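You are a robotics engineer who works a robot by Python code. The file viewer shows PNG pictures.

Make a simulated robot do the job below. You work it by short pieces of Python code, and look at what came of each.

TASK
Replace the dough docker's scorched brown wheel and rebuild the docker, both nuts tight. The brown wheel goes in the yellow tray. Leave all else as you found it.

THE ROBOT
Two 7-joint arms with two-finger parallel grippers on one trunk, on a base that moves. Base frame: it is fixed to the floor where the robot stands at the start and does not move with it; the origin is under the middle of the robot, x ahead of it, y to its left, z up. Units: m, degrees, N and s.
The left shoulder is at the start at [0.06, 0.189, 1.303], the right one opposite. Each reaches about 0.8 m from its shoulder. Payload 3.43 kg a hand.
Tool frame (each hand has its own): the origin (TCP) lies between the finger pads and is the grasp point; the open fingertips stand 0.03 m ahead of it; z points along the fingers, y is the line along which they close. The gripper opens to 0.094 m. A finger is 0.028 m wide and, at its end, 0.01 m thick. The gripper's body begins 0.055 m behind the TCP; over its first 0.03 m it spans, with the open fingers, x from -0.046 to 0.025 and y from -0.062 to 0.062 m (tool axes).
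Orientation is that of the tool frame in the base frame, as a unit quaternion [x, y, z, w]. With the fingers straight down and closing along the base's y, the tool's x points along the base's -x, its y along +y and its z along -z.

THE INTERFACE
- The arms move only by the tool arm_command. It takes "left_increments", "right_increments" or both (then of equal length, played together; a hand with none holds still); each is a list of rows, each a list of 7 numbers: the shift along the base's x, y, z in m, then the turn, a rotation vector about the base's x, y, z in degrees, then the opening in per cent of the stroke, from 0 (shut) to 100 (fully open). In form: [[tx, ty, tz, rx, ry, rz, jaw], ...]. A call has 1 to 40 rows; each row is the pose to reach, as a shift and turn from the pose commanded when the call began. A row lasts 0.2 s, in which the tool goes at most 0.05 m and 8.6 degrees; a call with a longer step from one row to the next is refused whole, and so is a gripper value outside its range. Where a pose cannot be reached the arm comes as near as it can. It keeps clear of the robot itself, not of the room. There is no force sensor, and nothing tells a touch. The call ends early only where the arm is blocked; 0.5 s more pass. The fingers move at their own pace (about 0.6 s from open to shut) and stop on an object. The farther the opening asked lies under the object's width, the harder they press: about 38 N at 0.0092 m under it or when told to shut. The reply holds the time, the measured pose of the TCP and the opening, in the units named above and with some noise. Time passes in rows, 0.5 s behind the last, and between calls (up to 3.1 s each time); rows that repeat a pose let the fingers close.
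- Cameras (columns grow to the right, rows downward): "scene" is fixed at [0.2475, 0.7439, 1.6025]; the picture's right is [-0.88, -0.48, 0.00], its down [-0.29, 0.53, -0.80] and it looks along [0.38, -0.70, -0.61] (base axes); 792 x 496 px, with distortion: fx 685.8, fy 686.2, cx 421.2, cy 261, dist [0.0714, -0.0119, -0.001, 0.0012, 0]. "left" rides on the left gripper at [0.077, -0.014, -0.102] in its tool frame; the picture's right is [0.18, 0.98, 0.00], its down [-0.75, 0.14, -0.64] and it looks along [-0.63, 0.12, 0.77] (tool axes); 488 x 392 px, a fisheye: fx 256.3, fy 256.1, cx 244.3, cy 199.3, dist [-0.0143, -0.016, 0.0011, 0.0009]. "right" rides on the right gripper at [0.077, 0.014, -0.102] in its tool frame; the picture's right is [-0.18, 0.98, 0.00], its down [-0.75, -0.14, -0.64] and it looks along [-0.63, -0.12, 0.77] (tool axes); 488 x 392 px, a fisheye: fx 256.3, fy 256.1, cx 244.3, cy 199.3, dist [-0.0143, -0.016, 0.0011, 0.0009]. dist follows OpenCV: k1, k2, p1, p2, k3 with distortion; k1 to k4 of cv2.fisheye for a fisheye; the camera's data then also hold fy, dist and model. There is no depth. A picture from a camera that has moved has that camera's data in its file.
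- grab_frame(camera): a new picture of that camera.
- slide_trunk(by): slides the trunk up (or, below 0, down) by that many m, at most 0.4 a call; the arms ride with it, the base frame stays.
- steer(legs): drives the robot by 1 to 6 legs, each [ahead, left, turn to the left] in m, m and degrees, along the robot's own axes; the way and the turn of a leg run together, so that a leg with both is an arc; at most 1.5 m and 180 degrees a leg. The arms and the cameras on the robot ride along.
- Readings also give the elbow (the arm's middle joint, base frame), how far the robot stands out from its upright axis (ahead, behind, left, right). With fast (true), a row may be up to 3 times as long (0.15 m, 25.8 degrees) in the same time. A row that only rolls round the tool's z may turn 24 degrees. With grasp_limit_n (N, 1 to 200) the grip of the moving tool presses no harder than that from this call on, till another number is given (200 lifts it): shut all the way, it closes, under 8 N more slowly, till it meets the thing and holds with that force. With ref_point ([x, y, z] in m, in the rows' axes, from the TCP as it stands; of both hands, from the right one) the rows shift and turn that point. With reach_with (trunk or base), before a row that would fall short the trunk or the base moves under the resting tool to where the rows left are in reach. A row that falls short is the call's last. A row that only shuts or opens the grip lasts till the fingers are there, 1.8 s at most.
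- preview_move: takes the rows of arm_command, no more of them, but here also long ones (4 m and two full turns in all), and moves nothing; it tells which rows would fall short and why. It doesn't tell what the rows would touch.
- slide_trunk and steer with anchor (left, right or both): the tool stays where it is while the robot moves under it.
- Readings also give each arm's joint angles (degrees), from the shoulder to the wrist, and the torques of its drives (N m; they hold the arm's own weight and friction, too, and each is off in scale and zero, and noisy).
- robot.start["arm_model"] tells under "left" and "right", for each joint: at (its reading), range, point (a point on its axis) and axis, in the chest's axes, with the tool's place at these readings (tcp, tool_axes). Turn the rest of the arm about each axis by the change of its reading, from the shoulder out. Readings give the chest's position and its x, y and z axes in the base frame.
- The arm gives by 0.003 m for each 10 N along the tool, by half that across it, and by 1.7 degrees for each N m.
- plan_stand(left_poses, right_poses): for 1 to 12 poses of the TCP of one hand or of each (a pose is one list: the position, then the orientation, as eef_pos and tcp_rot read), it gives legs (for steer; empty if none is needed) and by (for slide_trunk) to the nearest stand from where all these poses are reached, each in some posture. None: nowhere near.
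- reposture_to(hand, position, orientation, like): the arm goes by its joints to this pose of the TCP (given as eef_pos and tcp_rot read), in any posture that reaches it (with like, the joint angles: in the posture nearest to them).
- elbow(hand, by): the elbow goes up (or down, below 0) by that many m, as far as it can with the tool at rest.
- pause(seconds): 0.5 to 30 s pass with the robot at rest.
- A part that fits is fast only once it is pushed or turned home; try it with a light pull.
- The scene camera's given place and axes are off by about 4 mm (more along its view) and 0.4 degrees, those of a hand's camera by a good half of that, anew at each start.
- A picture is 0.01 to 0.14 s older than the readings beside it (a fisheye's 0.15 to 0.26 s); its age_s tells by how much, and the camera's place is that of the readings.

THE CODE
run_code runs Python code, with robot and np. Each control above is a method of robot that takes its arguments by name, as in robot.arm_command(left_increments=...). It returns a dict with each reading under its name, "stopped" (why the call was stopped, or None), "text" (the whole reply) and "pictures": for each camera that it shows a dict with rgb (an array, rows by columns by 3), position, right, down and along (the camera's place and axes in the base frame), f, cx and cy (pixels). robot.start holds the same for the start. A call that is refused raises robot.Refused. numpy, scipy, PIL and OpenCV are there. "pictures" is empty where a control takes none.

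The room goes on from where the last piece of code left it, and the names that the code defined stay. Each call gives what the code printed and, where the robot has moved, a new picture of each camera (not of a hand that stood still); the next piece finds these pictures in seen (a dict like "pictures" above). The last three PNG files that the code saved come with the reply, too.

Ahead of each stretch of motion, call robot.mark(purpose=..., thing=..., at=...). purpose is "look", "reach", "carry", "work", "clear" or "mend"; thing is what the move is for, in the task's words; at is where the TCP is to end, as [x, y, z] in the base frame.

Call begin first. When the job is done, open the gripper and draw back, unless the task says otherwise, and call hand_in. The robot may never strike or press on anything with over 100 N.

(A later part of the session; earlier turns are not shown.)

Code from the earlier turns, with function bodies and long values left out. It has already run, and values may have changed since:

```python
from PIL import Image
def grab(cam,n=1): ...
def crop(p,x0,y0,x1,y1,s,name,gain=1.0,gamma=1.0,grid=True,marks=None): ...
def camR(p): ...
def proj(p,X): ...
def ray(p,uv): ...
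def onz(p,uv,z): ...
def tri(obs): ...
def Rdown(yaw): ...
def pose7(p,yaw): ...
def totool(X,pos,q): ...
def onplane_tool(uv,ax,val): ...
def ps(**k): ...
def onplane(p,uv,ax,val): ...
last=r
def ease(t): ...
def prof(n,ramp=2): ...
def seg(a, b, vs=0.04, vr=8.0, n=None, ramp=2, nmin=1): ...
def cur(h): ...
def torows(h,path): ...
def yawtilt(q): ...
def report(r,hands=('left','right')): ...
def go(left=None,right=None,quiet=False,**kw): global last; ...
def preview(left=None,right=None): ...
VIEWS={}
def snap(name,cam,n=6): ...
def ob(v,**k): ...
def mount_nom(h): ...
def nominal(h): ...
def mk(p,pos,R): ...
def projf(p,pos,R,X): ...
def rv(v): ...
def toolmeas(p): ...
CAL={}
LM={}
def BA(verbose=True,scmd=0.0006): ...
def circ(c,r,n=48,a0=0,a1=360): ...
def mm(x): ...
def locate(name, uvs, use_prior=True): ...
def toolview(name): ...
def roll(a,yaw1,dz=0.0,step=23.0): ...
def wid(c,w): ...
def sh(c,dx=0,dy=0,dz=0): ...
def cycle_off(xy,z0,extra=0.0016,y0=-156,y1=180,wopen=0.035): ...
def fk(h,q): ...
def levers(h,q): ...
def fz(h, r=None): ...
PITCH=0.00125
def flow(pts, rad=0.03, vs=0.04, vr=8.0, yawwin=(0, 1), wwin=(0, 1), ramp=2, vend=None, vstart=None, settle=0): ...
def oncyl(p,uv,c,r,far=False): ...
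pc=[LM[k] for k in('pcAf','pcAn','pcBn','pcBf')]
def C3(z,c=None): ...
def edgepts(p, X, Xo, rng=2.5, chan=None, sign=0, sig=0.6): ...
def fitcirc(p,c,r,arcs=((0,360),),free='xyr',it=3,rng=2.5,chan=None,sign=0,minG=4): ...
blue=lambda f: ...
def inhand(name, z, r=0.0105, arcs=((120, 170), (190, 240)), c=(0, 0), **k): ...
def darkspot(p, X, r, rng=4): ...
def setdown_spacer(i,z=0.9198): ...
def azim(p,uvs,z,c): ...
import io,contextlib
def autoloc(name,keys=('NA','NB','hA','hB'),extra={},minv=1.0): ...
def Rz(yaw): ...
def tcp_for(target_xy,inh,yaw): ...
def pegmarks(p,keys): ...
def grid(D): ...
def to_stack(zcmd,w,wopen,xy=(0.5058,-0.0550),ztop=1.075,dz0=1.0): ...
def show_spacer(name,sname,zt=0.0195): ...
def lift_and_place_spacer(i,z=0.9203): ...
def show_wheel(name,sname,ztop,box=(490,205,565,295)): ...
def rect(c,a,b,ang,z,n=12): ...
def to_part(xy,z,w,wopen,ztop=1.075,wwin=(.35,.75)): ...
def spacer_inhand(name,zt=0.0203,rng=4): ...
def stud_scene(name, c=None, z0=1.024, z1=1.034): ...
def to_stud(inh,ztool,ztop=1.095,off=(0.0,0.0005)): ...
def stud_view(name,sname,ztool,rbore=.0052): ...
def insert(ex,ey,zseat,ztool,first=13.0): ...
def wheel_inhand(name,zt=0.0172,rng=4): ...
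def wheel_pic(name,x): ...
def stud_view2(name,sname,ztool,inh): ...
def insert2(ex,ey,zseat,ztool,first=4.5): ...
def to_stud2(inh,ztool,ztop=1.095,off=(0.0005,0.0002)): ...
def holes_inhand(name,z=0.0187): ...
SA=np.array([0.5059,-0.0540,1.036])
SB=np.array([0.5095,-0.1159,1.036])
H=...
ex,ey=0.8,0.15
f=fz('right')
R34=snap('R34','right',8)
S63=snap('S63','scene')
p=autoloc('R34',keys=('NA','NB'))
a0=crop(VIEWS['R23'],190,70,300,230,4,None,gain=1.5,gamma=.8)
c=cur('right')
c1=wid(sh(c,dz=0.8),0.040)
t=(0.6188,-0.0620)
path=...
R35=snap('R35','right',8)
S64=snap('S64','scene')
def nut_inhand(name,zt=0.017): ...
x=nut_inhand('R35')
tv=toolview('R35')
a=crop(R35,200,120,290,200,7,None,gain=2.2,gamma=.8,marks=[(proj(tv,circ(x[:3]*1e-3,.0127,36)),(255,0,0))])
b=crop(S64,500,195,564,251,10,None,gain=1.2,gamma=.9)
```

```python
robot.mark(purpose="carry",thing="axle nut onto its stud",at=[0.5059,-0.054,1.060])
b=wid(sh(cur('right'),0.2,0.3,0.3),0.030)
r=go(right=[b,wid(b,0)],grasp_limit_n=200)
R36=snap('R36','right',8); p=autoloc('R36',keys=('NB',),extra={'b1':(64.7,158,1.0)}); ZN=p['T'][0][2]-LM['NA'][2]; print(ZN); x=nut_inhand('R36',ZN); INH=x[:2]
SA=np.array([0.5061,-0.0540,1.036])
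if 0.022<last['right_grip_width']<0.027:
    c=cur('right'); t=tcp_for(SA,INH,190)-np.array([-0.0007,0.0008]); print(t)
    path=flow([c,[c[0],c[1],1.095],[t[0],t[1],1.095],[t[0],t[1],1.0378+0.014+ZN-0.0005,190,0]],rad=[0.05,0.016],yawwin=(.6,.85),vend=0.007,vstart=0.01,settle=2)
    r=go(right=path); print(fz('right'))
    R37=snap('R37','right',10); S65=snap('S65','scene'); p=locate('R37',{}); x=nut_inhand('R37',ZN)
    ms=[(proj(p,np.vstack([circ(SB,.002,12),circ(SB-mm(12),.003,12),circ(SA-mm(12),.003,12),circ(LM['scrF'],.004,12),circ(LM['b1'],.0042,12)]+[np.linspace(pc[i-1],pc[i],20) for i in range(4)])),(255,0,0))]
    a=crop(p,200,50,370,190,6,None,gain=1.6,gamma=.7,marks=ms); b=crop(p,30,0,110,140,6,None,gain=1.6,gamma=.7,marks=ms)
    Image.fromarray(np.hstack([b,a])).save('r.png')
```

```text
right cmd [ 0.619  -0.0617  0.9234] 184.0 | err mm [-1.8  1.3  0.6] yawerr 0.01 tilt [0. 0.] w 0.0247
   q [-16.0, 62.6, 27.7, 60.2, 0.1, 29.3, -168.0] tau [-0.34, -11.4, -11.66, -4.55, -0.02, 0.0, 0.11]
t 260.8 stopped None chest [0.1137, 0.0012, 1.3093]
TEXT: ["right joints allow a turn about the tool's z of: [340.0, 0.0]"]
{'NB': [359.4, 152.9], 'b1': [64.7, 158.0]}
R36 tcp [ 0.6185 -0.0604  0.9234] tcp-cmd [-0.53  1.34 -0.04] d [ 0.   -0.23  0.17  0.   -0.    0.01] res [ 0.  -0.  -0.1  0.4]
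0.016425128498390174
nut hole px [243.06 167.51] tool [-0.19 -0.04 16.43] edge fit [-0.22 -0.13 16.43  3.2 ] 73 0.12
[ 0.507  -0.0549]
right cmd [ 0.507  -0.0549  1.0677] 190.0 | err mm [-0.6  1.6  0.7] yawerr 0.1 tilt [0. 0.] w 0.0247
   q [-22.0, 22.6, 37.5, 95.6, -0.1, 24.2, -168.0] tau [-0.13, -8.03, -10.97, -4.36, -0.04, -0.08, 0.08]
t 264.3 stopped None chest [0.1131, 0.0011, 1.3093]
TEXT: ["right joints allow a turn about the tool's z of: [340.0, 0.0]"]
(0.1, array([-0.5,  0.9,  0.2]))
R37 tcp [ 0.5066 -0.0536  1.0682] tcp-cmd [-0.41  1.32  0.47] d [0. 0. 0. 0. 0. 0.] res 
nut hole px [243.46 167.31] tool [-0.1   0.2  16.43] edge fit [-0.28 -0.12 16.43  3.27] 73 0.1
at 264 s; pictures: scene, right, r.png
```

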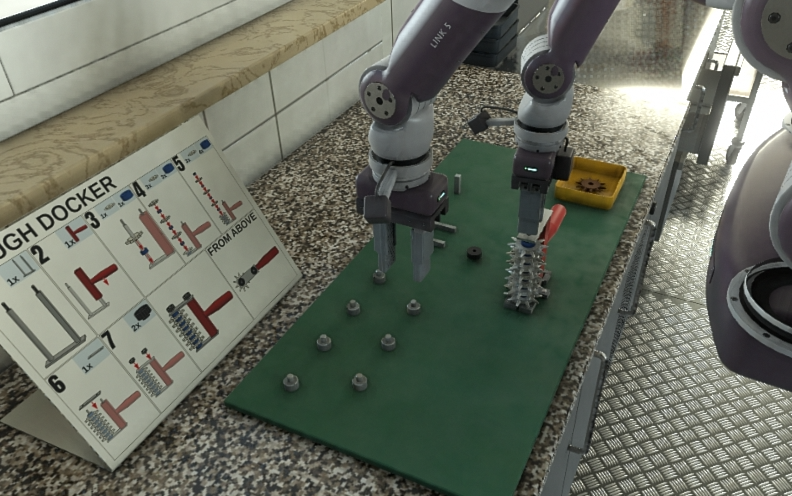

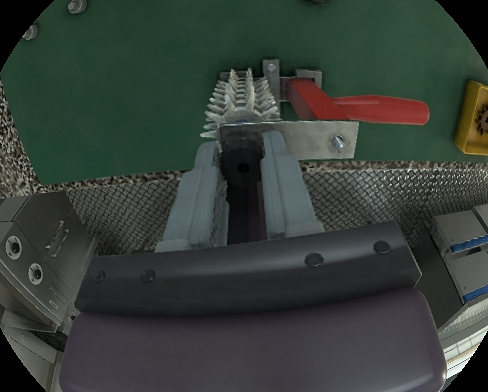

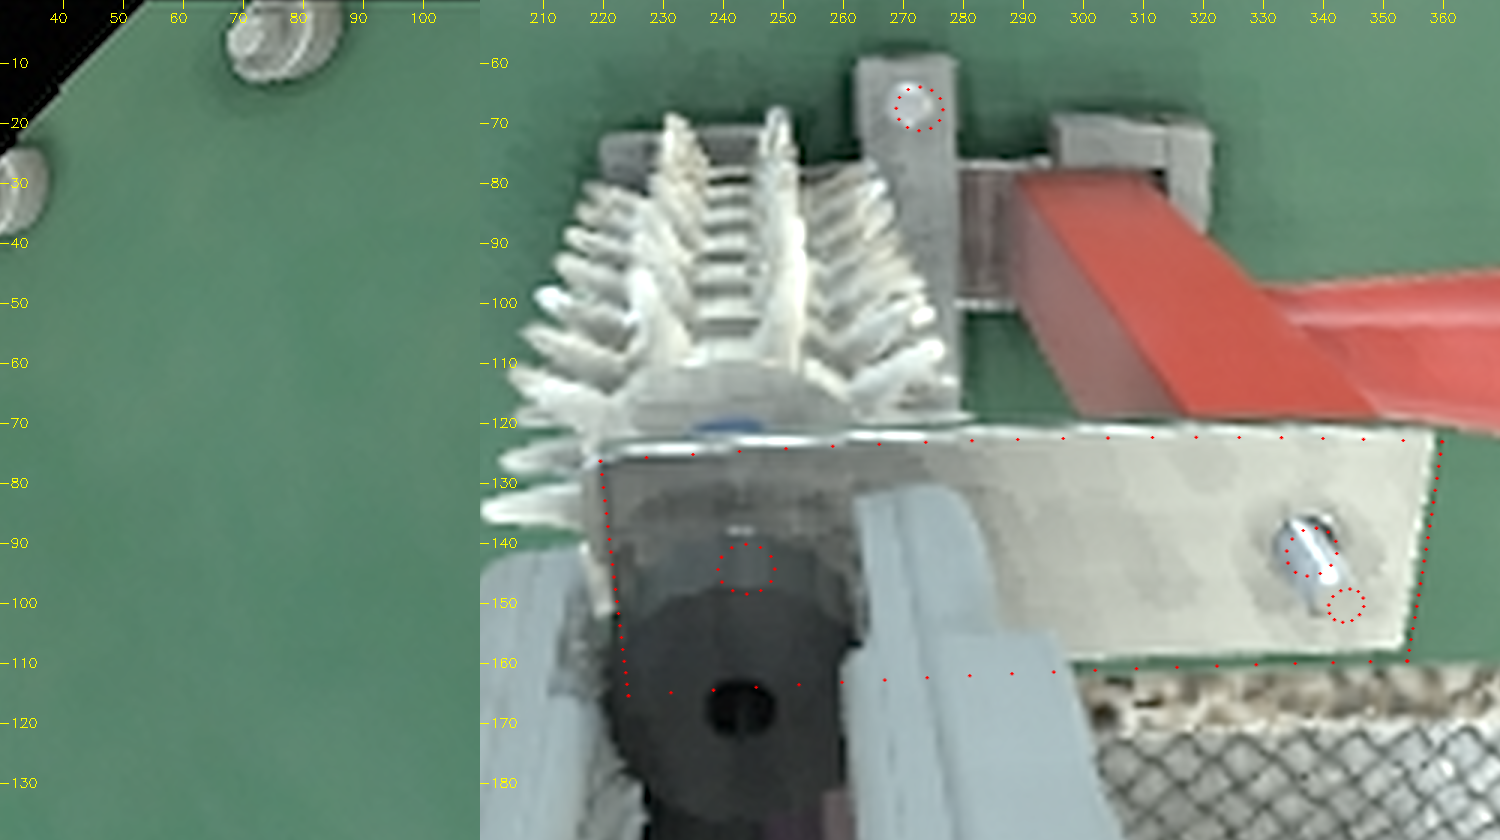

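```python
p=locate('R37',{tuple(SB):(342.3,149.5,.4),'scrF':(271.3,66.8,.6),'b2':(70,6,1.0),'pcBf':(358.7,121.3,.8),'pcAf':(218.7,124.8,.8)}); T=p['T']
nb=T[0]+T[1]@np.array([-.25,-.1,30.4])*1e-3; e=(SA-nb)*1e3; print('stud - nut bottom',e)
ex,ey=np.clip(e[:2],-1,1)
c=cur('right')
r=go(right=[sh(c,ex,ey,-6.0*s) for s in(.15,.45,.75,1)]); f=fz('right'); print(f)
R38=snap('R38','right',8); p=locate('R38',{}); x=nut_inhand('R38',ZN); print('nut top',p['T'][0][2]-ZN)
ims=[crop(VIEWS[n],215,112,272,192,6,None,gain=3.0,gamma=.9) for n in('R37','R38','R20')]
Image.fromarray(np.hstack(ims)).save('r.png')
```

```text
R37 tcp [ 0.5062 -0.0544  1.0685] tcp-cmd [-0.82  0.47  0.82] d [-0.4  -0.85  0.35 -0.03  0.01 -0.02] res [ 0.3 -0.   0.5  0.4  0.9 -0.8 -0.3  0.4 -0.5  0.3]
stud - nut bottom [ 0.1073  0.3596 -2.1414]
right cmd [ 0.5071 -0.0545  1.0617] 190.0 | err mm [-0.   0.7  2.7] yawerr 0.1 tilt [ 0.12 -0.1 ] w 0.0247
   q [-22.1, 23.2, 37.5, 95.1, -0.4, 24.0, -167.6] tau [-1.04, -5.07, -7.06, -2.99, 0.27, -0.24, 0.13]
t 265.3 stopped None chest [0.1128, -0.0008, 1.3108]
TEXT: ["right joints allow a turn about the tool's z of: [340.0, 0.0]"]
(-10.2, array([ -8.9, -12.3,  -9.3]))
R38 tcp [ 0.5069 -0.0539  1.065 ] tcp-cmd [-0.25  0.66  3.26] d [0. 0. 0. 0. 0. 0.] res 
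nut hole px [243.26 167.31] tool [-0.08  0.09 16.43] edge fit [-0.29 -0.11 16.43  3.27] 73 0.11
nut top 1.0485637380901545
at 265 s; pictures: scene, r.png
```

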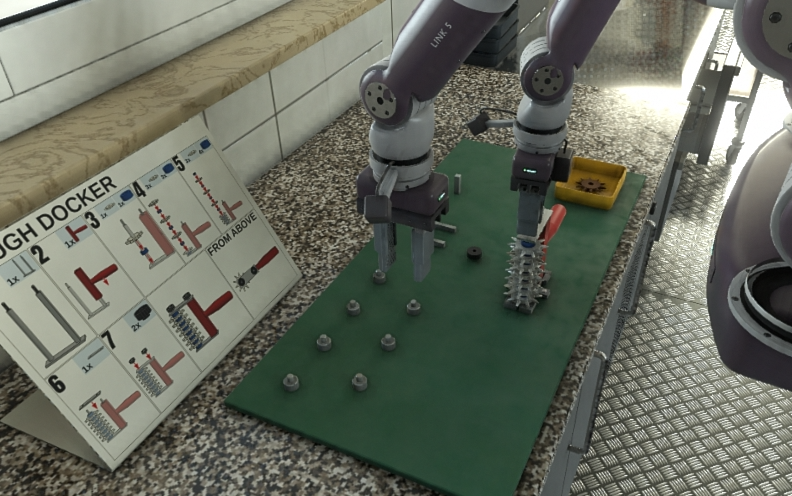

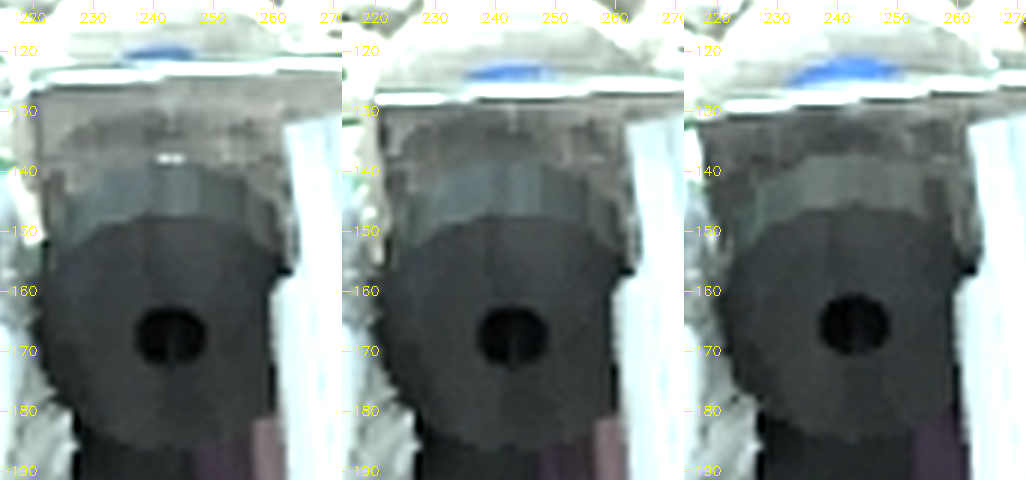

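```python
ms=lambda p:[(proj(p,np.vstack([circ(SB,.002,12),circ(SB-mm(12),.003,12),circ(LM['scrF'],.004,12)]+[np.linspace(pc[i-1],pc[i],20) for i in range(4)])),(255,0,0))]
R38=snap('R38','right',12); p=locate('R38',{})
with contextlib.redirect_stdout(io.StringIO()): p20=locate('R20',{}); p19=locate('R19',{})
ims=[crop(q,205,112,372,166,9,None,gain=1.4,gamma=.8,marks=ms(q)) for q in(p,p20,p19)]
Image.fromarray(np.vstack(ims)).save('r.png')
for n in('R38','R20','R19'): print(n,np.round(nut_inhand(n,0.0166),2))
```

```text
R38 tcp [ 0.5069 -0.0539  1.065 ] tcp-cmd [-0.25  0.66  3.26] d [0. 0. 0. 0. 0. 0.] res 
nut hole px [243.26 167.33] tool [-0.21  0.07 16.6 ] edge fit [-0.39 -0.15 16.6   3.28] 73 0.01
R38 [-0.39 -0.15 16.6   3.28]
nut hole px [243.06 165.43] tool [ 1.01  0.19 16.6 ] edge fit [ 0.82  0.07 16.6   3.22] 73 0.11
R20 [ 0.82  0.07 16.6   3.22]
nut hole px [242.76 165.73] tool [ 0.85 -0.   16.6 ] edge fit [ 0.53 -0.09 16.6   3.2 ] 73 0.12
R19 [ 0.53 -0.09 16.6   3.2 ]
at 265 s; pictures: r.png
```

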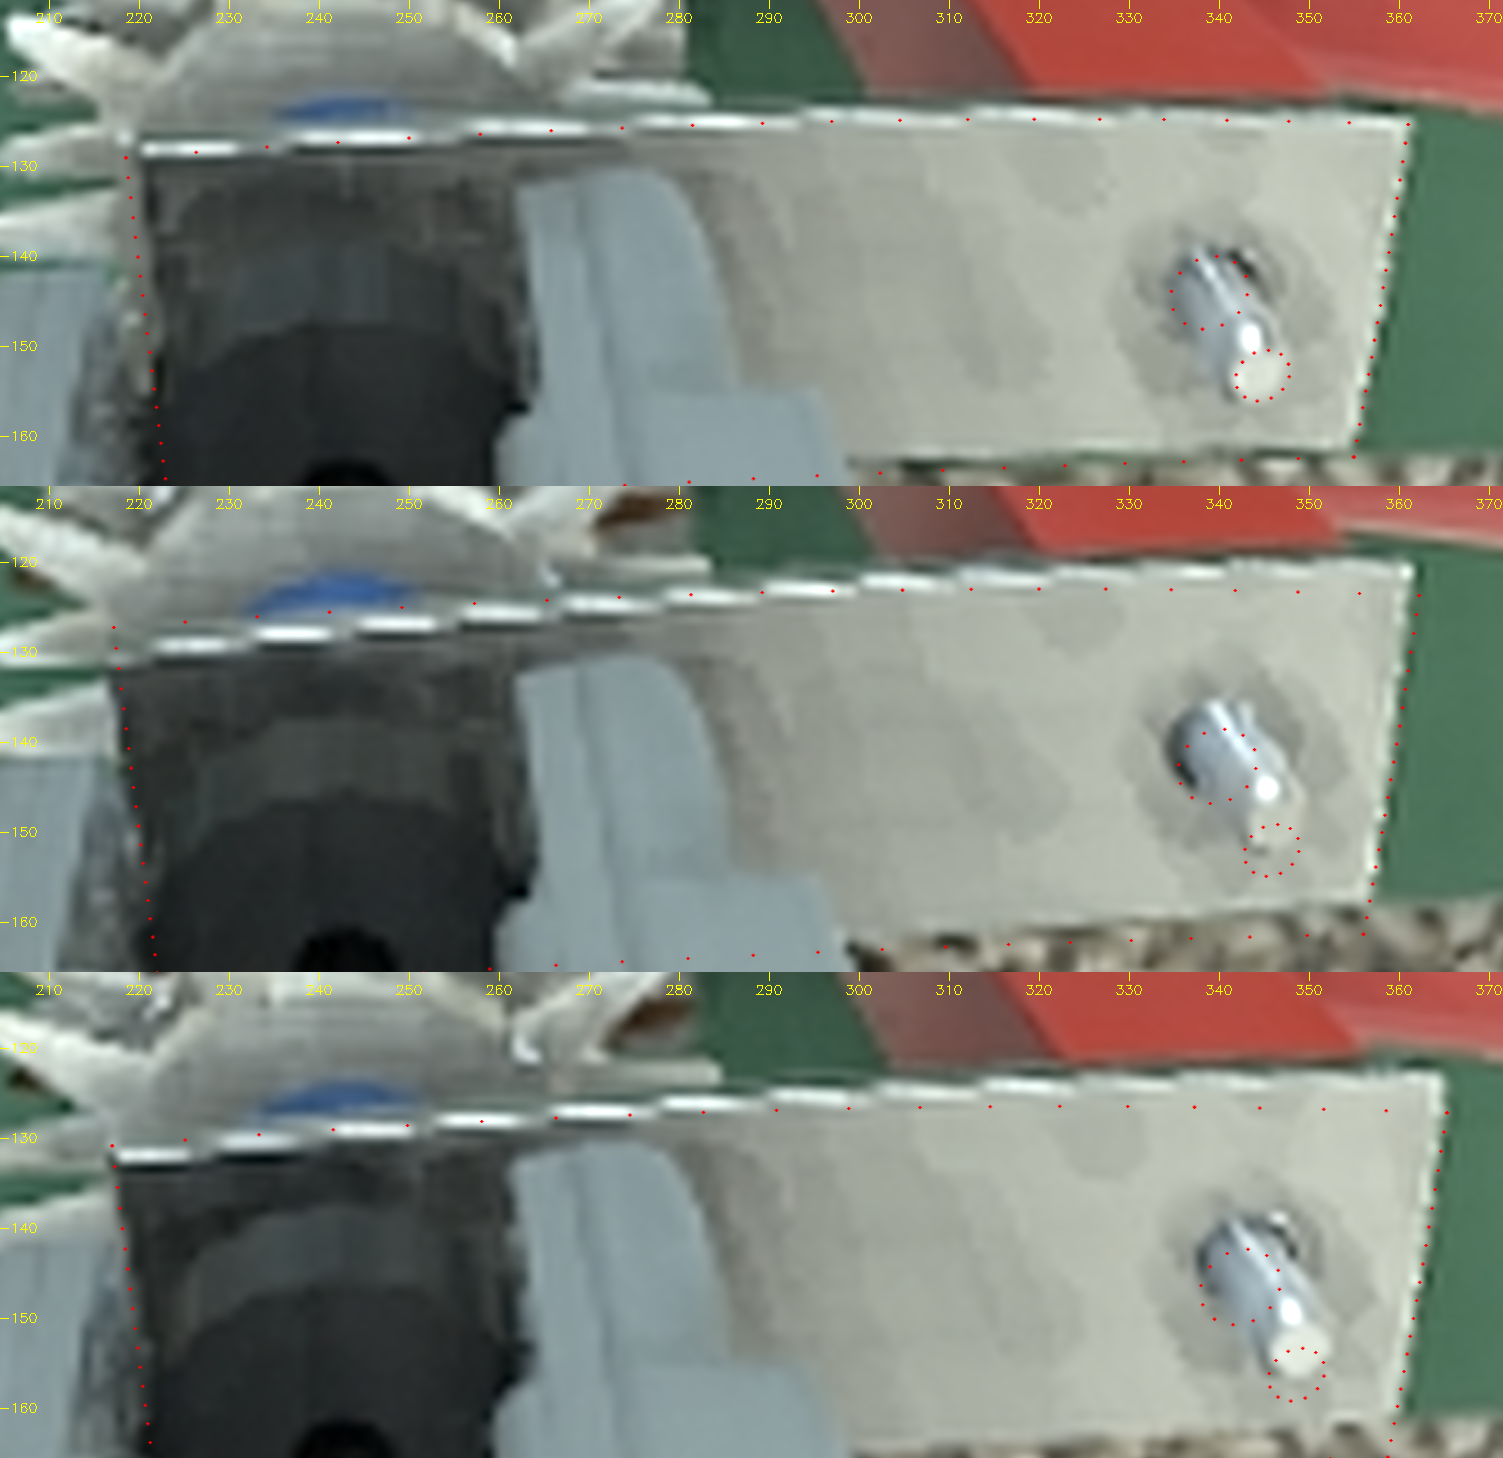

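```python
robot.mark(purpose="work",thing="axle nut (screw on)",at=[0.5059,-0.054,1.054])
c=sh(cur('right'),-0.4,-0.4,0.8)
path=[c]+roll(c,120,step=15); path+=[path[-1]]
r=go(right=path); print(fz('right'))
R39=snap('R39','right',8); S66=snap('S66','scene'); p=locate('R39',{}); x=nut_inhand('R39',ZN); print('nut top',p['T'][0][2]-ZN)
pS=mk(S66,*CAL['sc'])
a=crop(R39,200,90,330,200,5,None,gain=2.0,gamma=.8); b=crop(pS,505,200,560,255,10,None,gain=1.3,gamma=.8,marks=[(proj(pS,circ(SA+mm(12.6),.0127,30)),(255,0,0)),(proj(pS,circ(SA+mm(6.5),.0127,30)),(0,255,0))])
Image.fromarray(np.hstack([a,b])).save('r.png')
```

```text
right cmd [ 0.5067 -0.0549  1.0625] 120.0 | err mm [-0.5  1.4 -1.1] yawerr 0.25 tilt [ 0.04 -0.16] w 0.0247
   q [-22.1, 23.3, 37.8, 95.1, -0.3, 23.8, -97.9] tau [-0.05, -7.88, -11.47, -4.46, -0.12, 0.13, 0.11]
t 267.1 stopped None chest [0.1134, 0.0008, 1.3096]
TEXT: ["right joints allow a turn about the tool's z of: [270.0, -70.0]"]
(0.5, array([-1.1,  2.6,  1.3]))
R39 tcp [ 0.5062 -0.0528  1.0619] tcp-cmd [-0.57  2.09 -0.61] d [0. 0. 0. 0. 0. 0.] res 
nut hole px [243.26 167.81] tool [-0.4   0.03 16.43] edge fit [-0.29 -0.18 16.43  3.34] 73 0.12
nut top 1.0454886439401836
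at 267 s; pictures: scene, right, r.png
```

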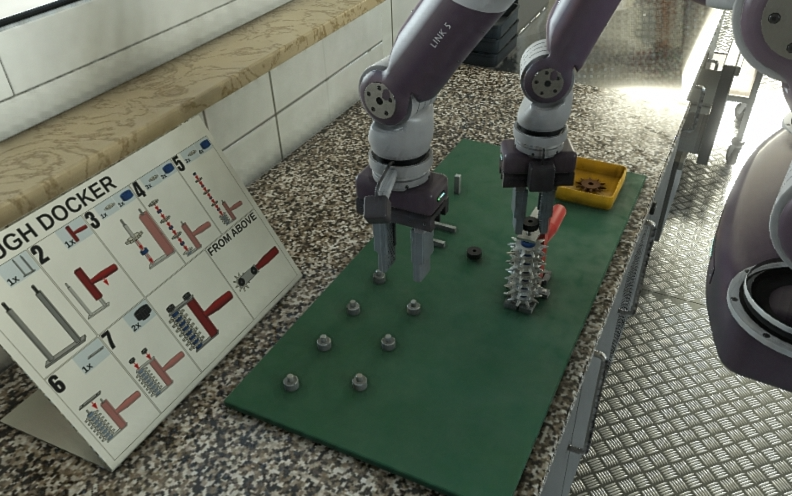

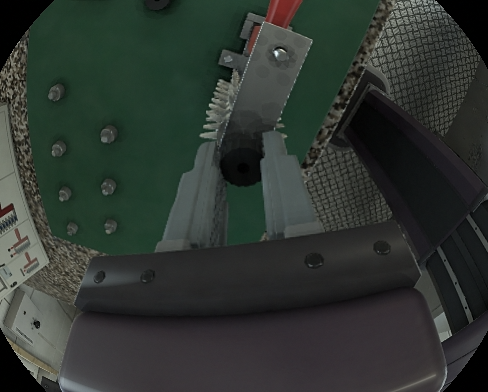

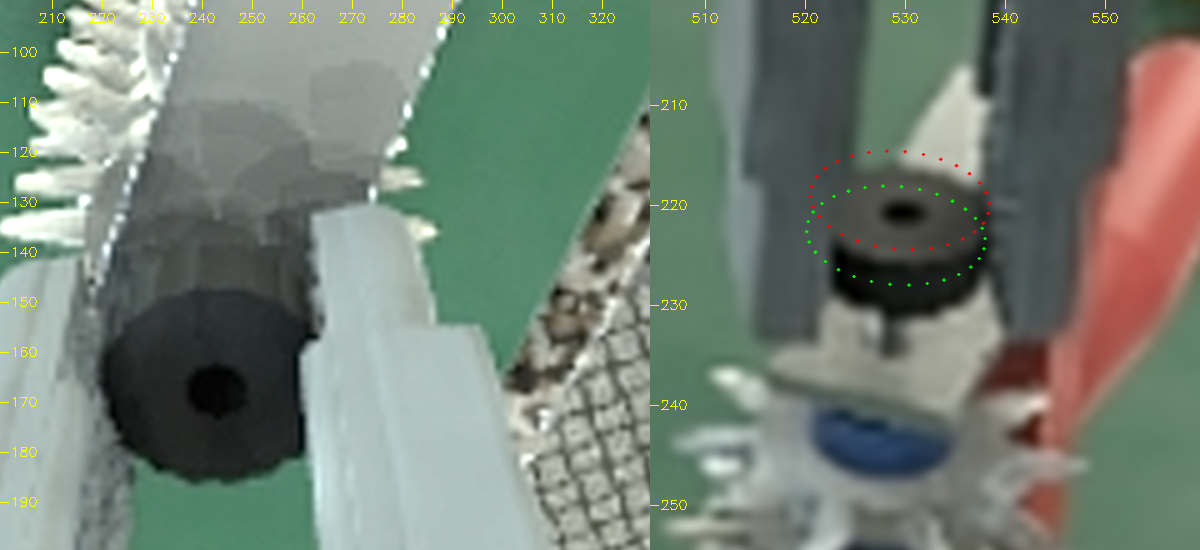

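```python
c=cur('right'); b=sh(c,-0.2,-0.2,-5.0); b[3]=95
path=seg(c,b,n=4)+[b]
r=go(right=path); print(fz('right'))
R40=snap('R40','right',6); S67=snap('S67','scene')
def nut_scene(name,c):
    pS=mk(VIEWS[name],*CAL['sc']); u,v=darkspot(pS,[c[0],c[1],c[2]],.0033,rng=4)
    zs=np.arange(1.030,1.055,.0001); U=proj(pS,np.c_[np.full(len(zs),c[0]),np.full(len(zs),c[1]),zs]); i=np.abs(U[:,1]-u[1]).argmin(); return np.round(u,2),round(zs[i],4),round(v,1)
print('S66',nut_scene('S66',[*SA[:2],1.046]),'S67',nut_scene('S67',[*SA[:2],1.042]))
r=go(right=roll(cur('right'),-146,dz=-0.0009)+[np.r_[cur('right')[:2],cur('right')[2]-0.0009,-146,0]]); print(fz('right'))
R41=snap('R41','right',8); p=locate('R41',{}); x=nut_inhand('R41',ZN); print('nut top',p['T'][0][2]-ZN)
ims=[crop(VIEWS[n],215,118,272,192,7,None,gain=3.0,gamma=.9) for n in('R40','R41')]
Image.fromarray(np.hstack(ims+[crop(S67,505,203,557,255,10,None,gain=1.3,gamma=.8)[:518]])).save('r.png')
```

```text
right cmd [ 0.5065 -0.0551  1.0575] 95.0 | err mm [-1.4  0.5 -0.3] yawerr 0.11 tilt [0.08 0.08] w 0.0247
   q [-22.0, 23.7, 38.3, 95.1, 0.2, 22.7, -73.3] tau [0.22, -8.06, -9.85, -2.98, -0.06, 0.52, 0.1]
t 268.1 stopped None chest [0.1137, 0.0009, 1.3096]
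TEXT: ["right joints allow a turn about the tool's z of: [240.0, -100.0]"]
(-2.0, array([-0.6, -2.7, -8.9]))
S66 (array([529.9 , 220.69]), np.float64(1.0465), np.float32(15.2)) S67 (array([530.35, 223.3 ]), np.float64(1.042), np.float32(16.0))
right cmd [ 0.5065 -0.0551  1.0566] -146.0 | err mm [-0.4  0.9  1.6] yawerr 0.19 tilt [-0.03  0.11] w 0.0247
   q [-21.9, 24.2, 37.7, 95.3, 0.2, 22.6, 167.6] tau [0.07, -8.61, -12.63, -5.05, 0.14, 0.11, 0.11]
t 270.9 stopped None chest [0.1137, 0.0006, 1.3096]
TEXT: ["right joints allow a turn about the tool's z of: [0.0, -340.0]"]
(3.5, array([0.8, 6.8, 6.2]))
R41 tcp [ 0.5059 -0.0539  1.0575] tcp-cmd [-0.69  1.26  0.83] d [0. 0. 0. 0. 0. 0.] res 
nut hole px [243.76 168.01] tool [-0.58  0.28 16.43] edge fit [-0.22 -0.09 16.43  3.21] 73 0.12
nut top 1.0410304377870543
at 271 s; pictures: scene, right, r.png
```

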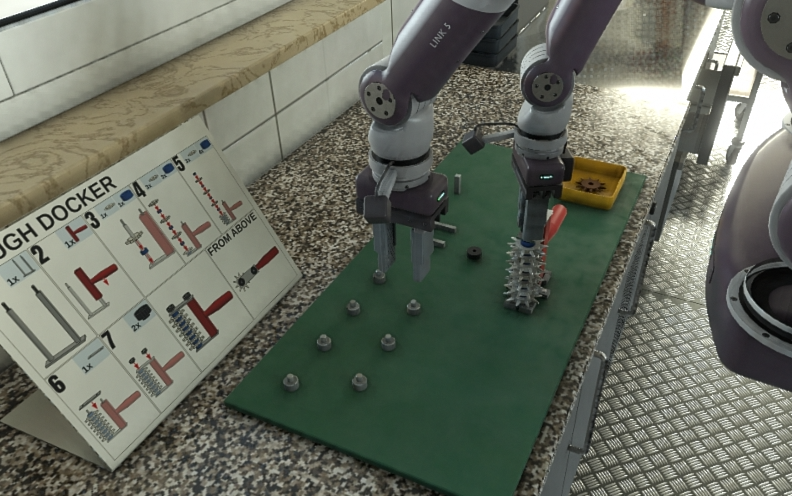

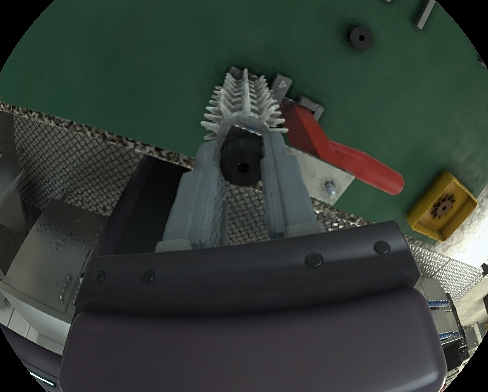

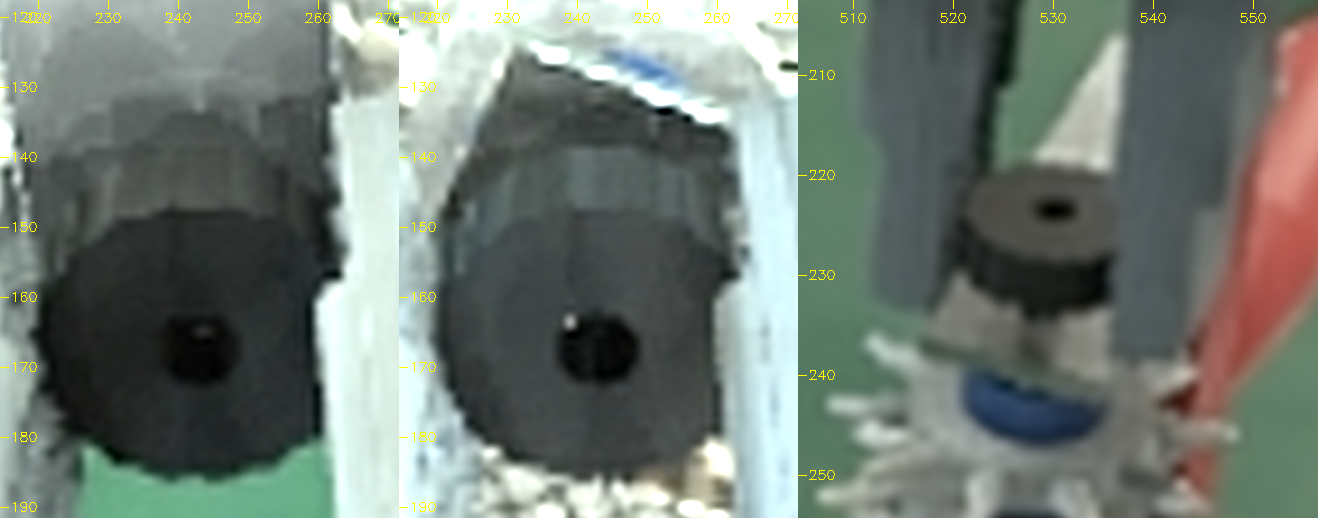

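```python
def cycle_on(xy,z0,y0=190,y1=-146,wopen=0.035,step=23):
    c=wid(cur('right'),wopen); b=np.array([xy[0],xy[1],z0,y0,wopen])
    path=[c]+seg(c,b,vr=23,ramp=1)+[wid(b,0.028),wid(b,0)]
    path+=roll(path[-1],y1,dz=PITCH*(y1-y0)/360,step=step); path+=[path[-1]]
    return go(right=path)
AX=(0.5064,-0.0551)
r=cycle_on(AX,1.0567); print(fz('right'))
R42=snap('R42','right',8)
r=cycle_on(AX,1.0556); print(fz('right'))
R43=snap('R43','right',8)
ims=[crop(VIEWS[n],222,135,264,192,9,None,gain=3.0,gamma=.9) for n in('R41','R42','R43','R5')]
Image.fromarray(np.hstack(ims)).save('r.png')
```

```text
right cmd [ 0.5064 -0.0551  1.0555] -146.0 | err mm [-0.7  0.4  0.2] yawerr 0.08 tilt [-0.14  0.08] w 0.0239
   q [-21.8, 24.8, 37.3, 95.3, 0.2, 22.5, 167.6] tau [0.16, -7.97, -11.57, -4.49, 0.1, 0.09, 0.16]
t 279.1 stopped None chest [0.1134, 0.0009, 1.3096]
TEXT: ["right joints allow a turn about the tool's z of: [0.0, -340.0]"]
(0.8, array([-1.1,  3.3,  2.3]))
right cmd [ 0.5064 -0.0551  1.0544] -146.0 | err mm [ 0.   1.1 -0. ] yawerr 0.08 tilt [0.11 0.03] w 0.0243
   q [-22.1, 24.7, 37.5, 95.4, 0.0, 22.1, 168.1] tau [-0.55, -8.05, -11.3, -4.38, -0.02, 0.17, 0.09]
t 287.7 stopped None chest [0.1131, -0.0, 1.3092]
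TEXT: ["right joints allow a turn about the tool's z of: [0.0, -340.0]"]
(0.5, array([-0.8,  2.4,  1.5]))
at 288 s; pictures: scene, r.png
```

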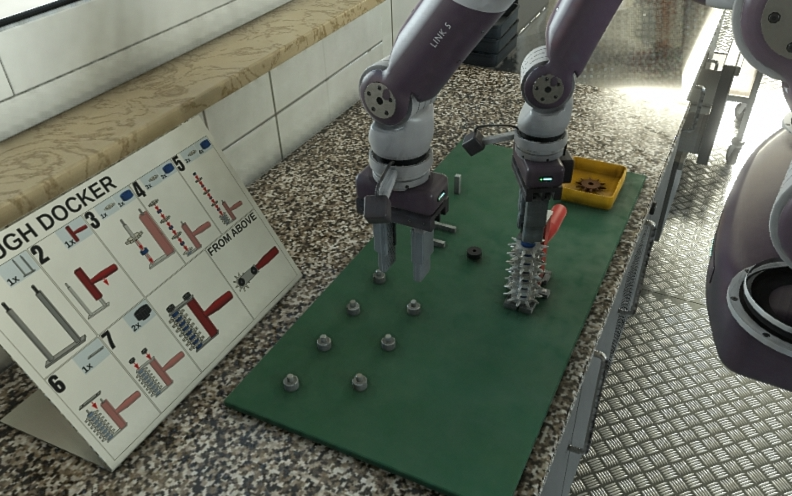

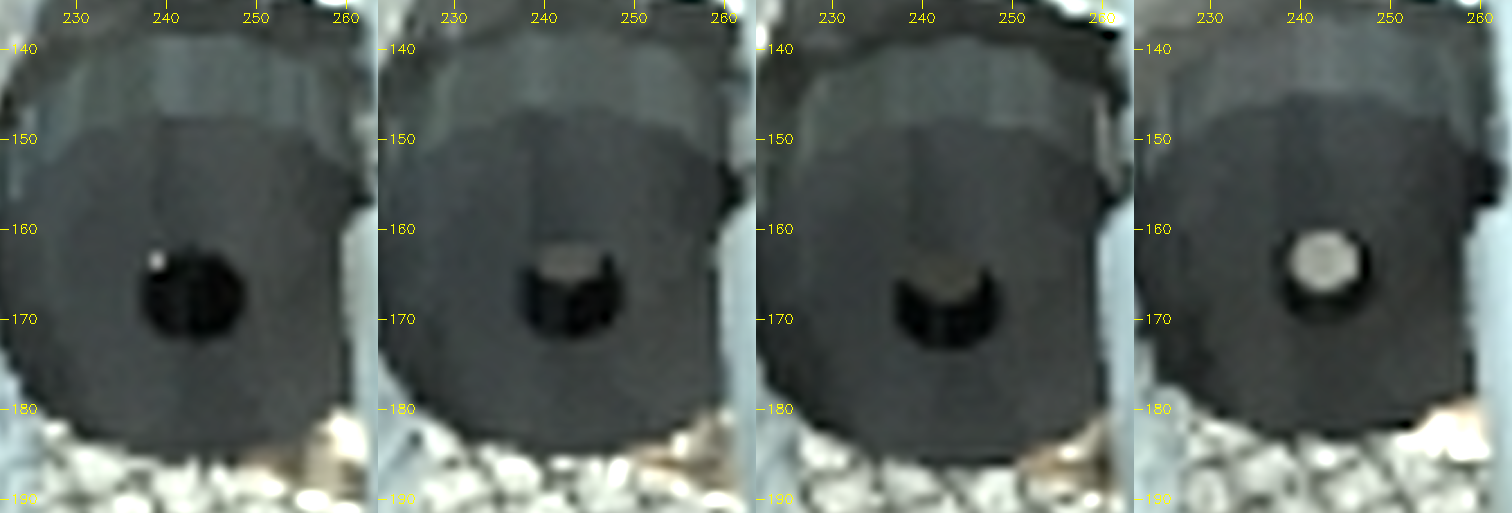

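```python
r=cycle_on(AX,1.0551); print(fz('right'))
R44=snap('R44','right',8)
if abs(last['right_joint torques'][6]-0.1)<0.12:
    r=cycle_on(AX,1.0541,y1=100); print(fz('right'))
R45=snap('R45','right',8); S68=snap('S68','scene'); print(nut_scene('S68',[*SA[:2],1.038]))
ims=[crop(VIEWS[n],222,135,264,192,9,None,gain=3.0,gamma=.9) for n in('R44','R45','R15')]
Image.fromarray(np.hstack(ims+[crop(S68,505,205,557,256,10,None,gain=1.3,gamma=.8)[:510].repeat(1,0)[np.r_[0:510,509,509,509]]])).save('r.png')
```

```text
right cmd [ 0.5064 -0.0551  1.0539] -146.0 | err mm [-0.5  1.1  0.6] yawerr 0.08 tilt [ 0.14 -0.08] w 0.0244
   q [-22.0, 25.0, 37.1, 95.8, -0.4, 21.9, 168.2] tau [0.06, -8.09, -11.34, -4.35, 0.1, 0.31, 0.13]
t 295.8 stopped None chest [0.115, 0.0005, 1.3101]
TEXT: ["right joints allow a turn about the tool's z of: [0.0, -340.0]"]
(0.7, array([-0.7,  2.6,  1.6]))
right cmd [ 0.5064 -0.0551  1.0538] 100.0 | err mm [-1.4  0.5  2.5] yawerr -0.02 tilt [ 0.1  -0.24] w 0.024
   q [-22.1, 25.1, 36.7, 95.9, -0.6, 22.2, -77.3] tau [-0.33, -6.92, -8.24, -2.35, 0.17, 0.3, 0.14]
t 302.1 stopped None chest [0.1148, 0.0, 1.3102]
TEXT: ["right joints allow a turn about the tool's z of: [250.0, -90.0]"]
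(-6.2, array([ -4. ,  -8. , -13.3]))
(array([529.8, 224.7]), np.float64(1.0396), np.float32(12.7))
at 302 s; pictures: scene, right, r.png
```

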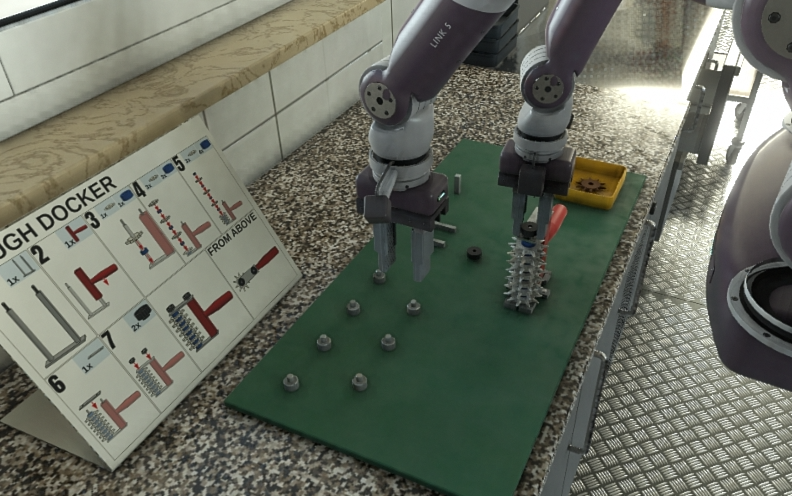

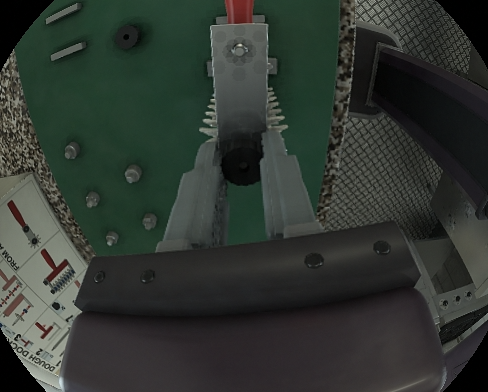

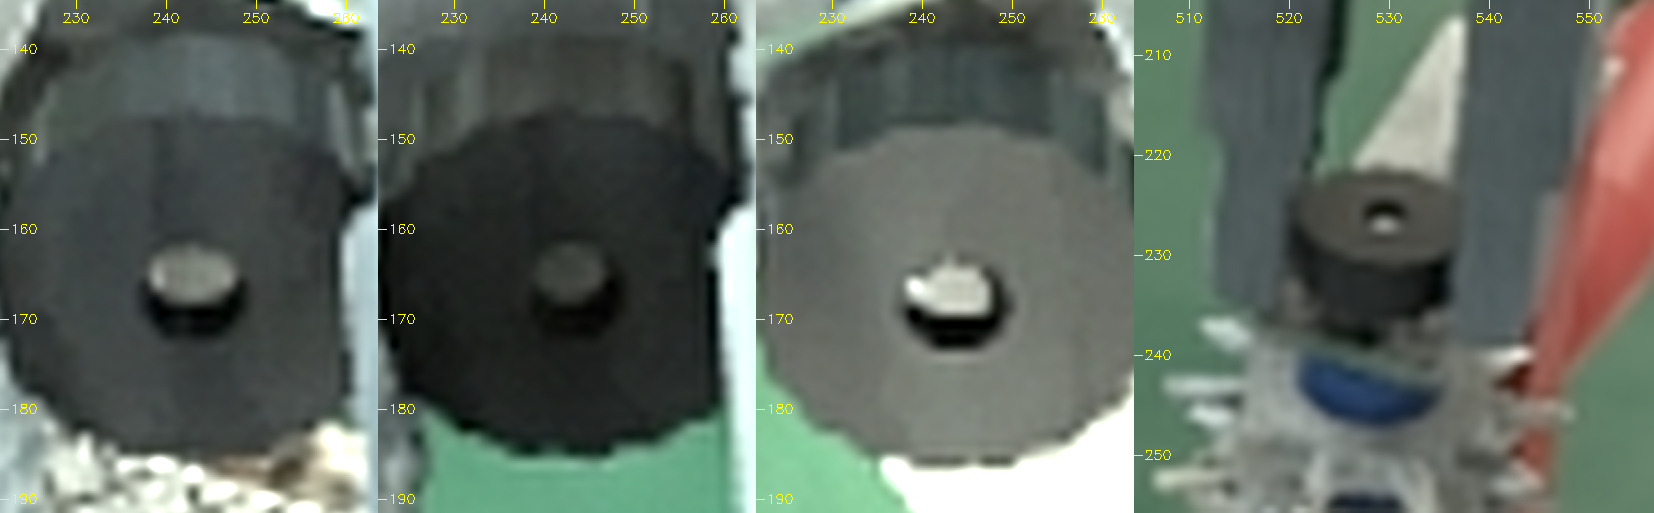

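```python
def tighten(y_end,step=45,lim=0.22,dz0=0.0,tag='T'):
    k=0
    while cur('right')[3]>y_end+1:
        c=cur('right'); y=max(c[3]-step,y_end)
        r=go(right=roll(c,y,dz=(dz0 if k==0 else 0)+PITCH*(y-c[3])/360,step=20),quiet=True); k+=1
        ya,_=yawtilt(r['right_tcp_rot']); print('yaw',y,'err',round((ya-y+180)%360-180,2),'tau7',r['right_joint torques'][6],'w',r['right_grip_width'],'fz',fz('right')[0],r['stopped'])
        snap(tag+str(int(y)),'right',4)
        if abs(r['right_joint torques'][6]-0.11)>lim or r['stopped']: return y
    return None
y=tighten(-146,step=60,lim=0.12,dz0=0.0010,tag='A')
ks=[k for k in VIEWS if k.startswith('A')]; print(ks)
Image.fromarray(np.hstack([crop(VIEWS[n],218,135,268,192,7,None,gain=3.0,gamma=.9) for n in ['R45']+ks[-4:]])).save('r.png')
```

```text
TEXT: ["right joints allow a turn about the tool's z of: [190.0, -150.0]"]
yaw 40.0 err -0.12 tau7 0.12 w 0.024 fz -0.9 None
TEXT: ["right joints allow a turn about the tool's z of: [130.0, -210.0]"]
yaw -20.0 err 0.08 tau7 0.3 w 0.0233 fz -2.5 None
['A40', 'A-20']
at 305 s; pictures: scene, right, r.png
```

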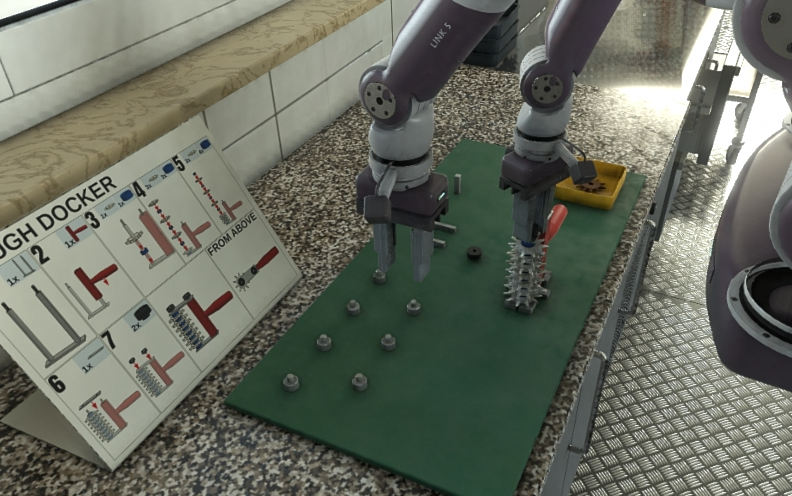

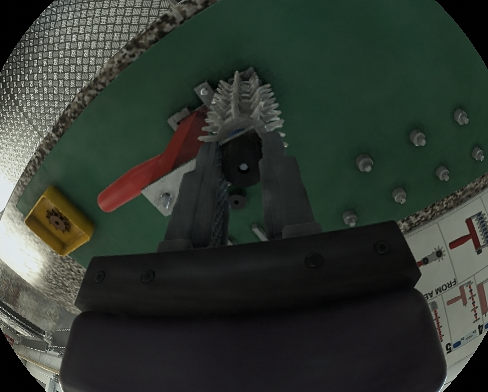

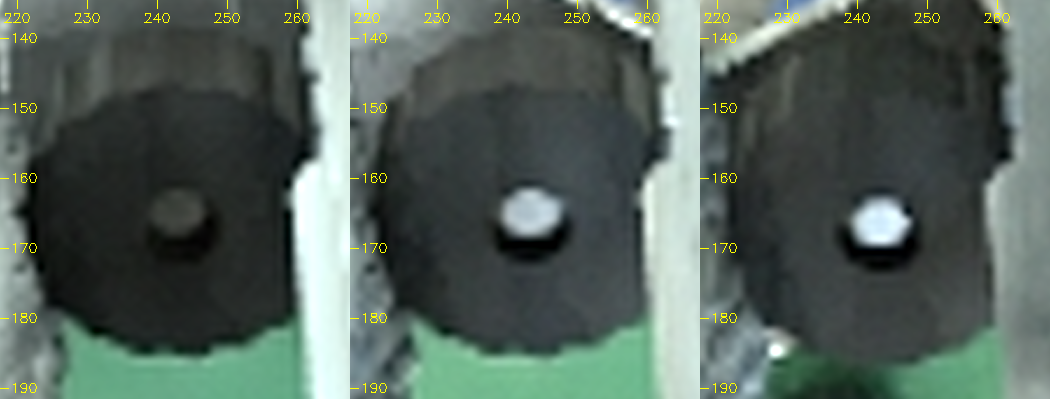

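```python
y=tighten(-50,step=15,lim=0.9,tag='A')
ks=[k for k in VIEWS if k.startswith('A')]
Image.fromarray(np.hstack([crop(VIEWS[n],218,135,268,192,9,None,gain=3.0,gamma=.9) for n in ks[-3:]])).save('r.png')
```

```text
TEXT: ["right joints allow a turn about the tool's z of: [110.0, -230.0]"]
yaw -35.0 err 0.56 tau7 0.38 w 0.0232 fz 0.0 None
TEXT: ["right joints allow a turn about the tool's z of: [100.0, -240.0]"]
yaw -50.0 err 0.71 tau7 0.56 w 0.0232 fz -4.1 None
at 306 s; pictures: scene, right, r.png
```

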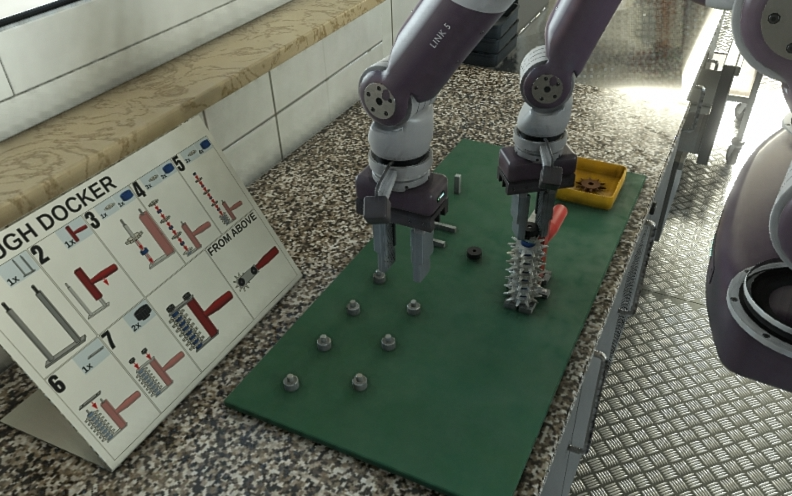

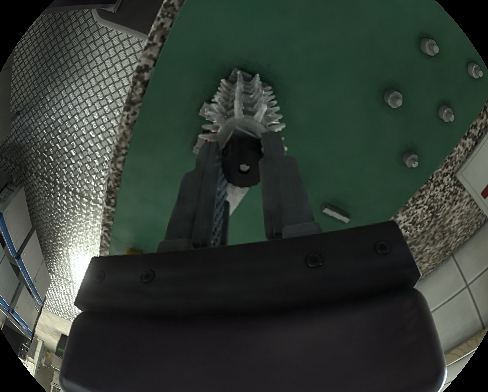

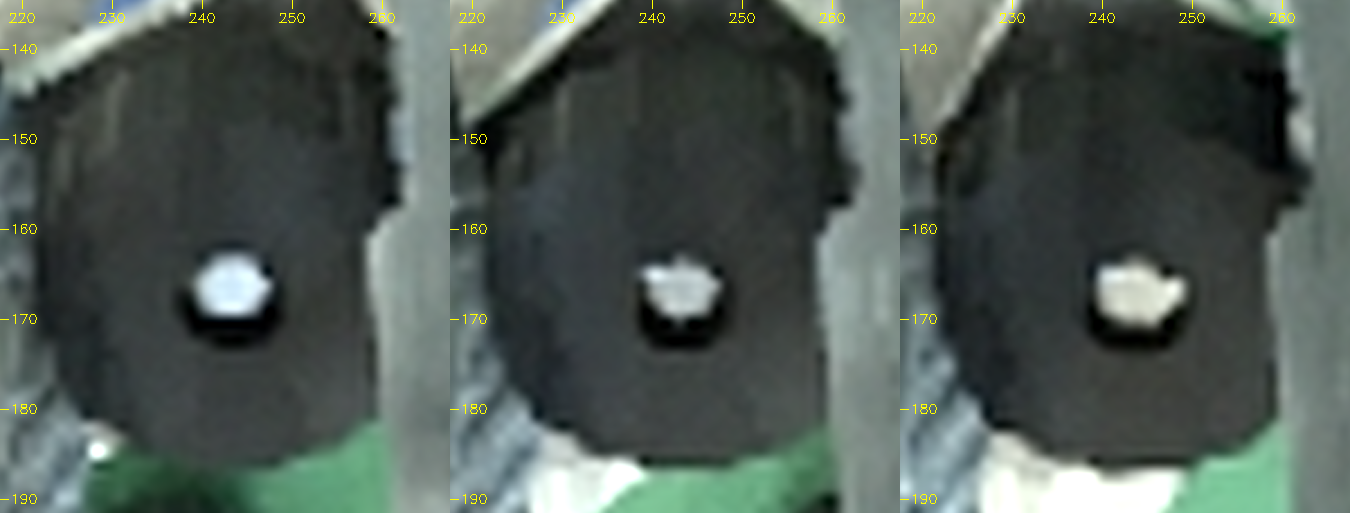

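```python
y=tighten(-80,step=15,lim=0.9,tag='A')
ks=[k for k in VIEWS if k.startswith('A')]
Image.fromarray(np.hstack([crop(VIEWS[n],218,135,268,192,9,None,gain=3.5,gamma=.9) for n in ks[-3:]])).save('r.png')
```

```text
TEXT: ["right joints allow a turn about the tool's z of: [80.0, -260.0]"]
yaw -65.0 err 1.4 tau7 0.7 w 0.0233 fz -5.6 None
TEXT: ["right joints allow a turn about the tool's z of: [70.0, -270.0]"]
yaw -80.0 err 1.03 tau7 0.6 w 0.0242 fz -5.4 None
at 307 s; pictures: scene, right, r.png
```

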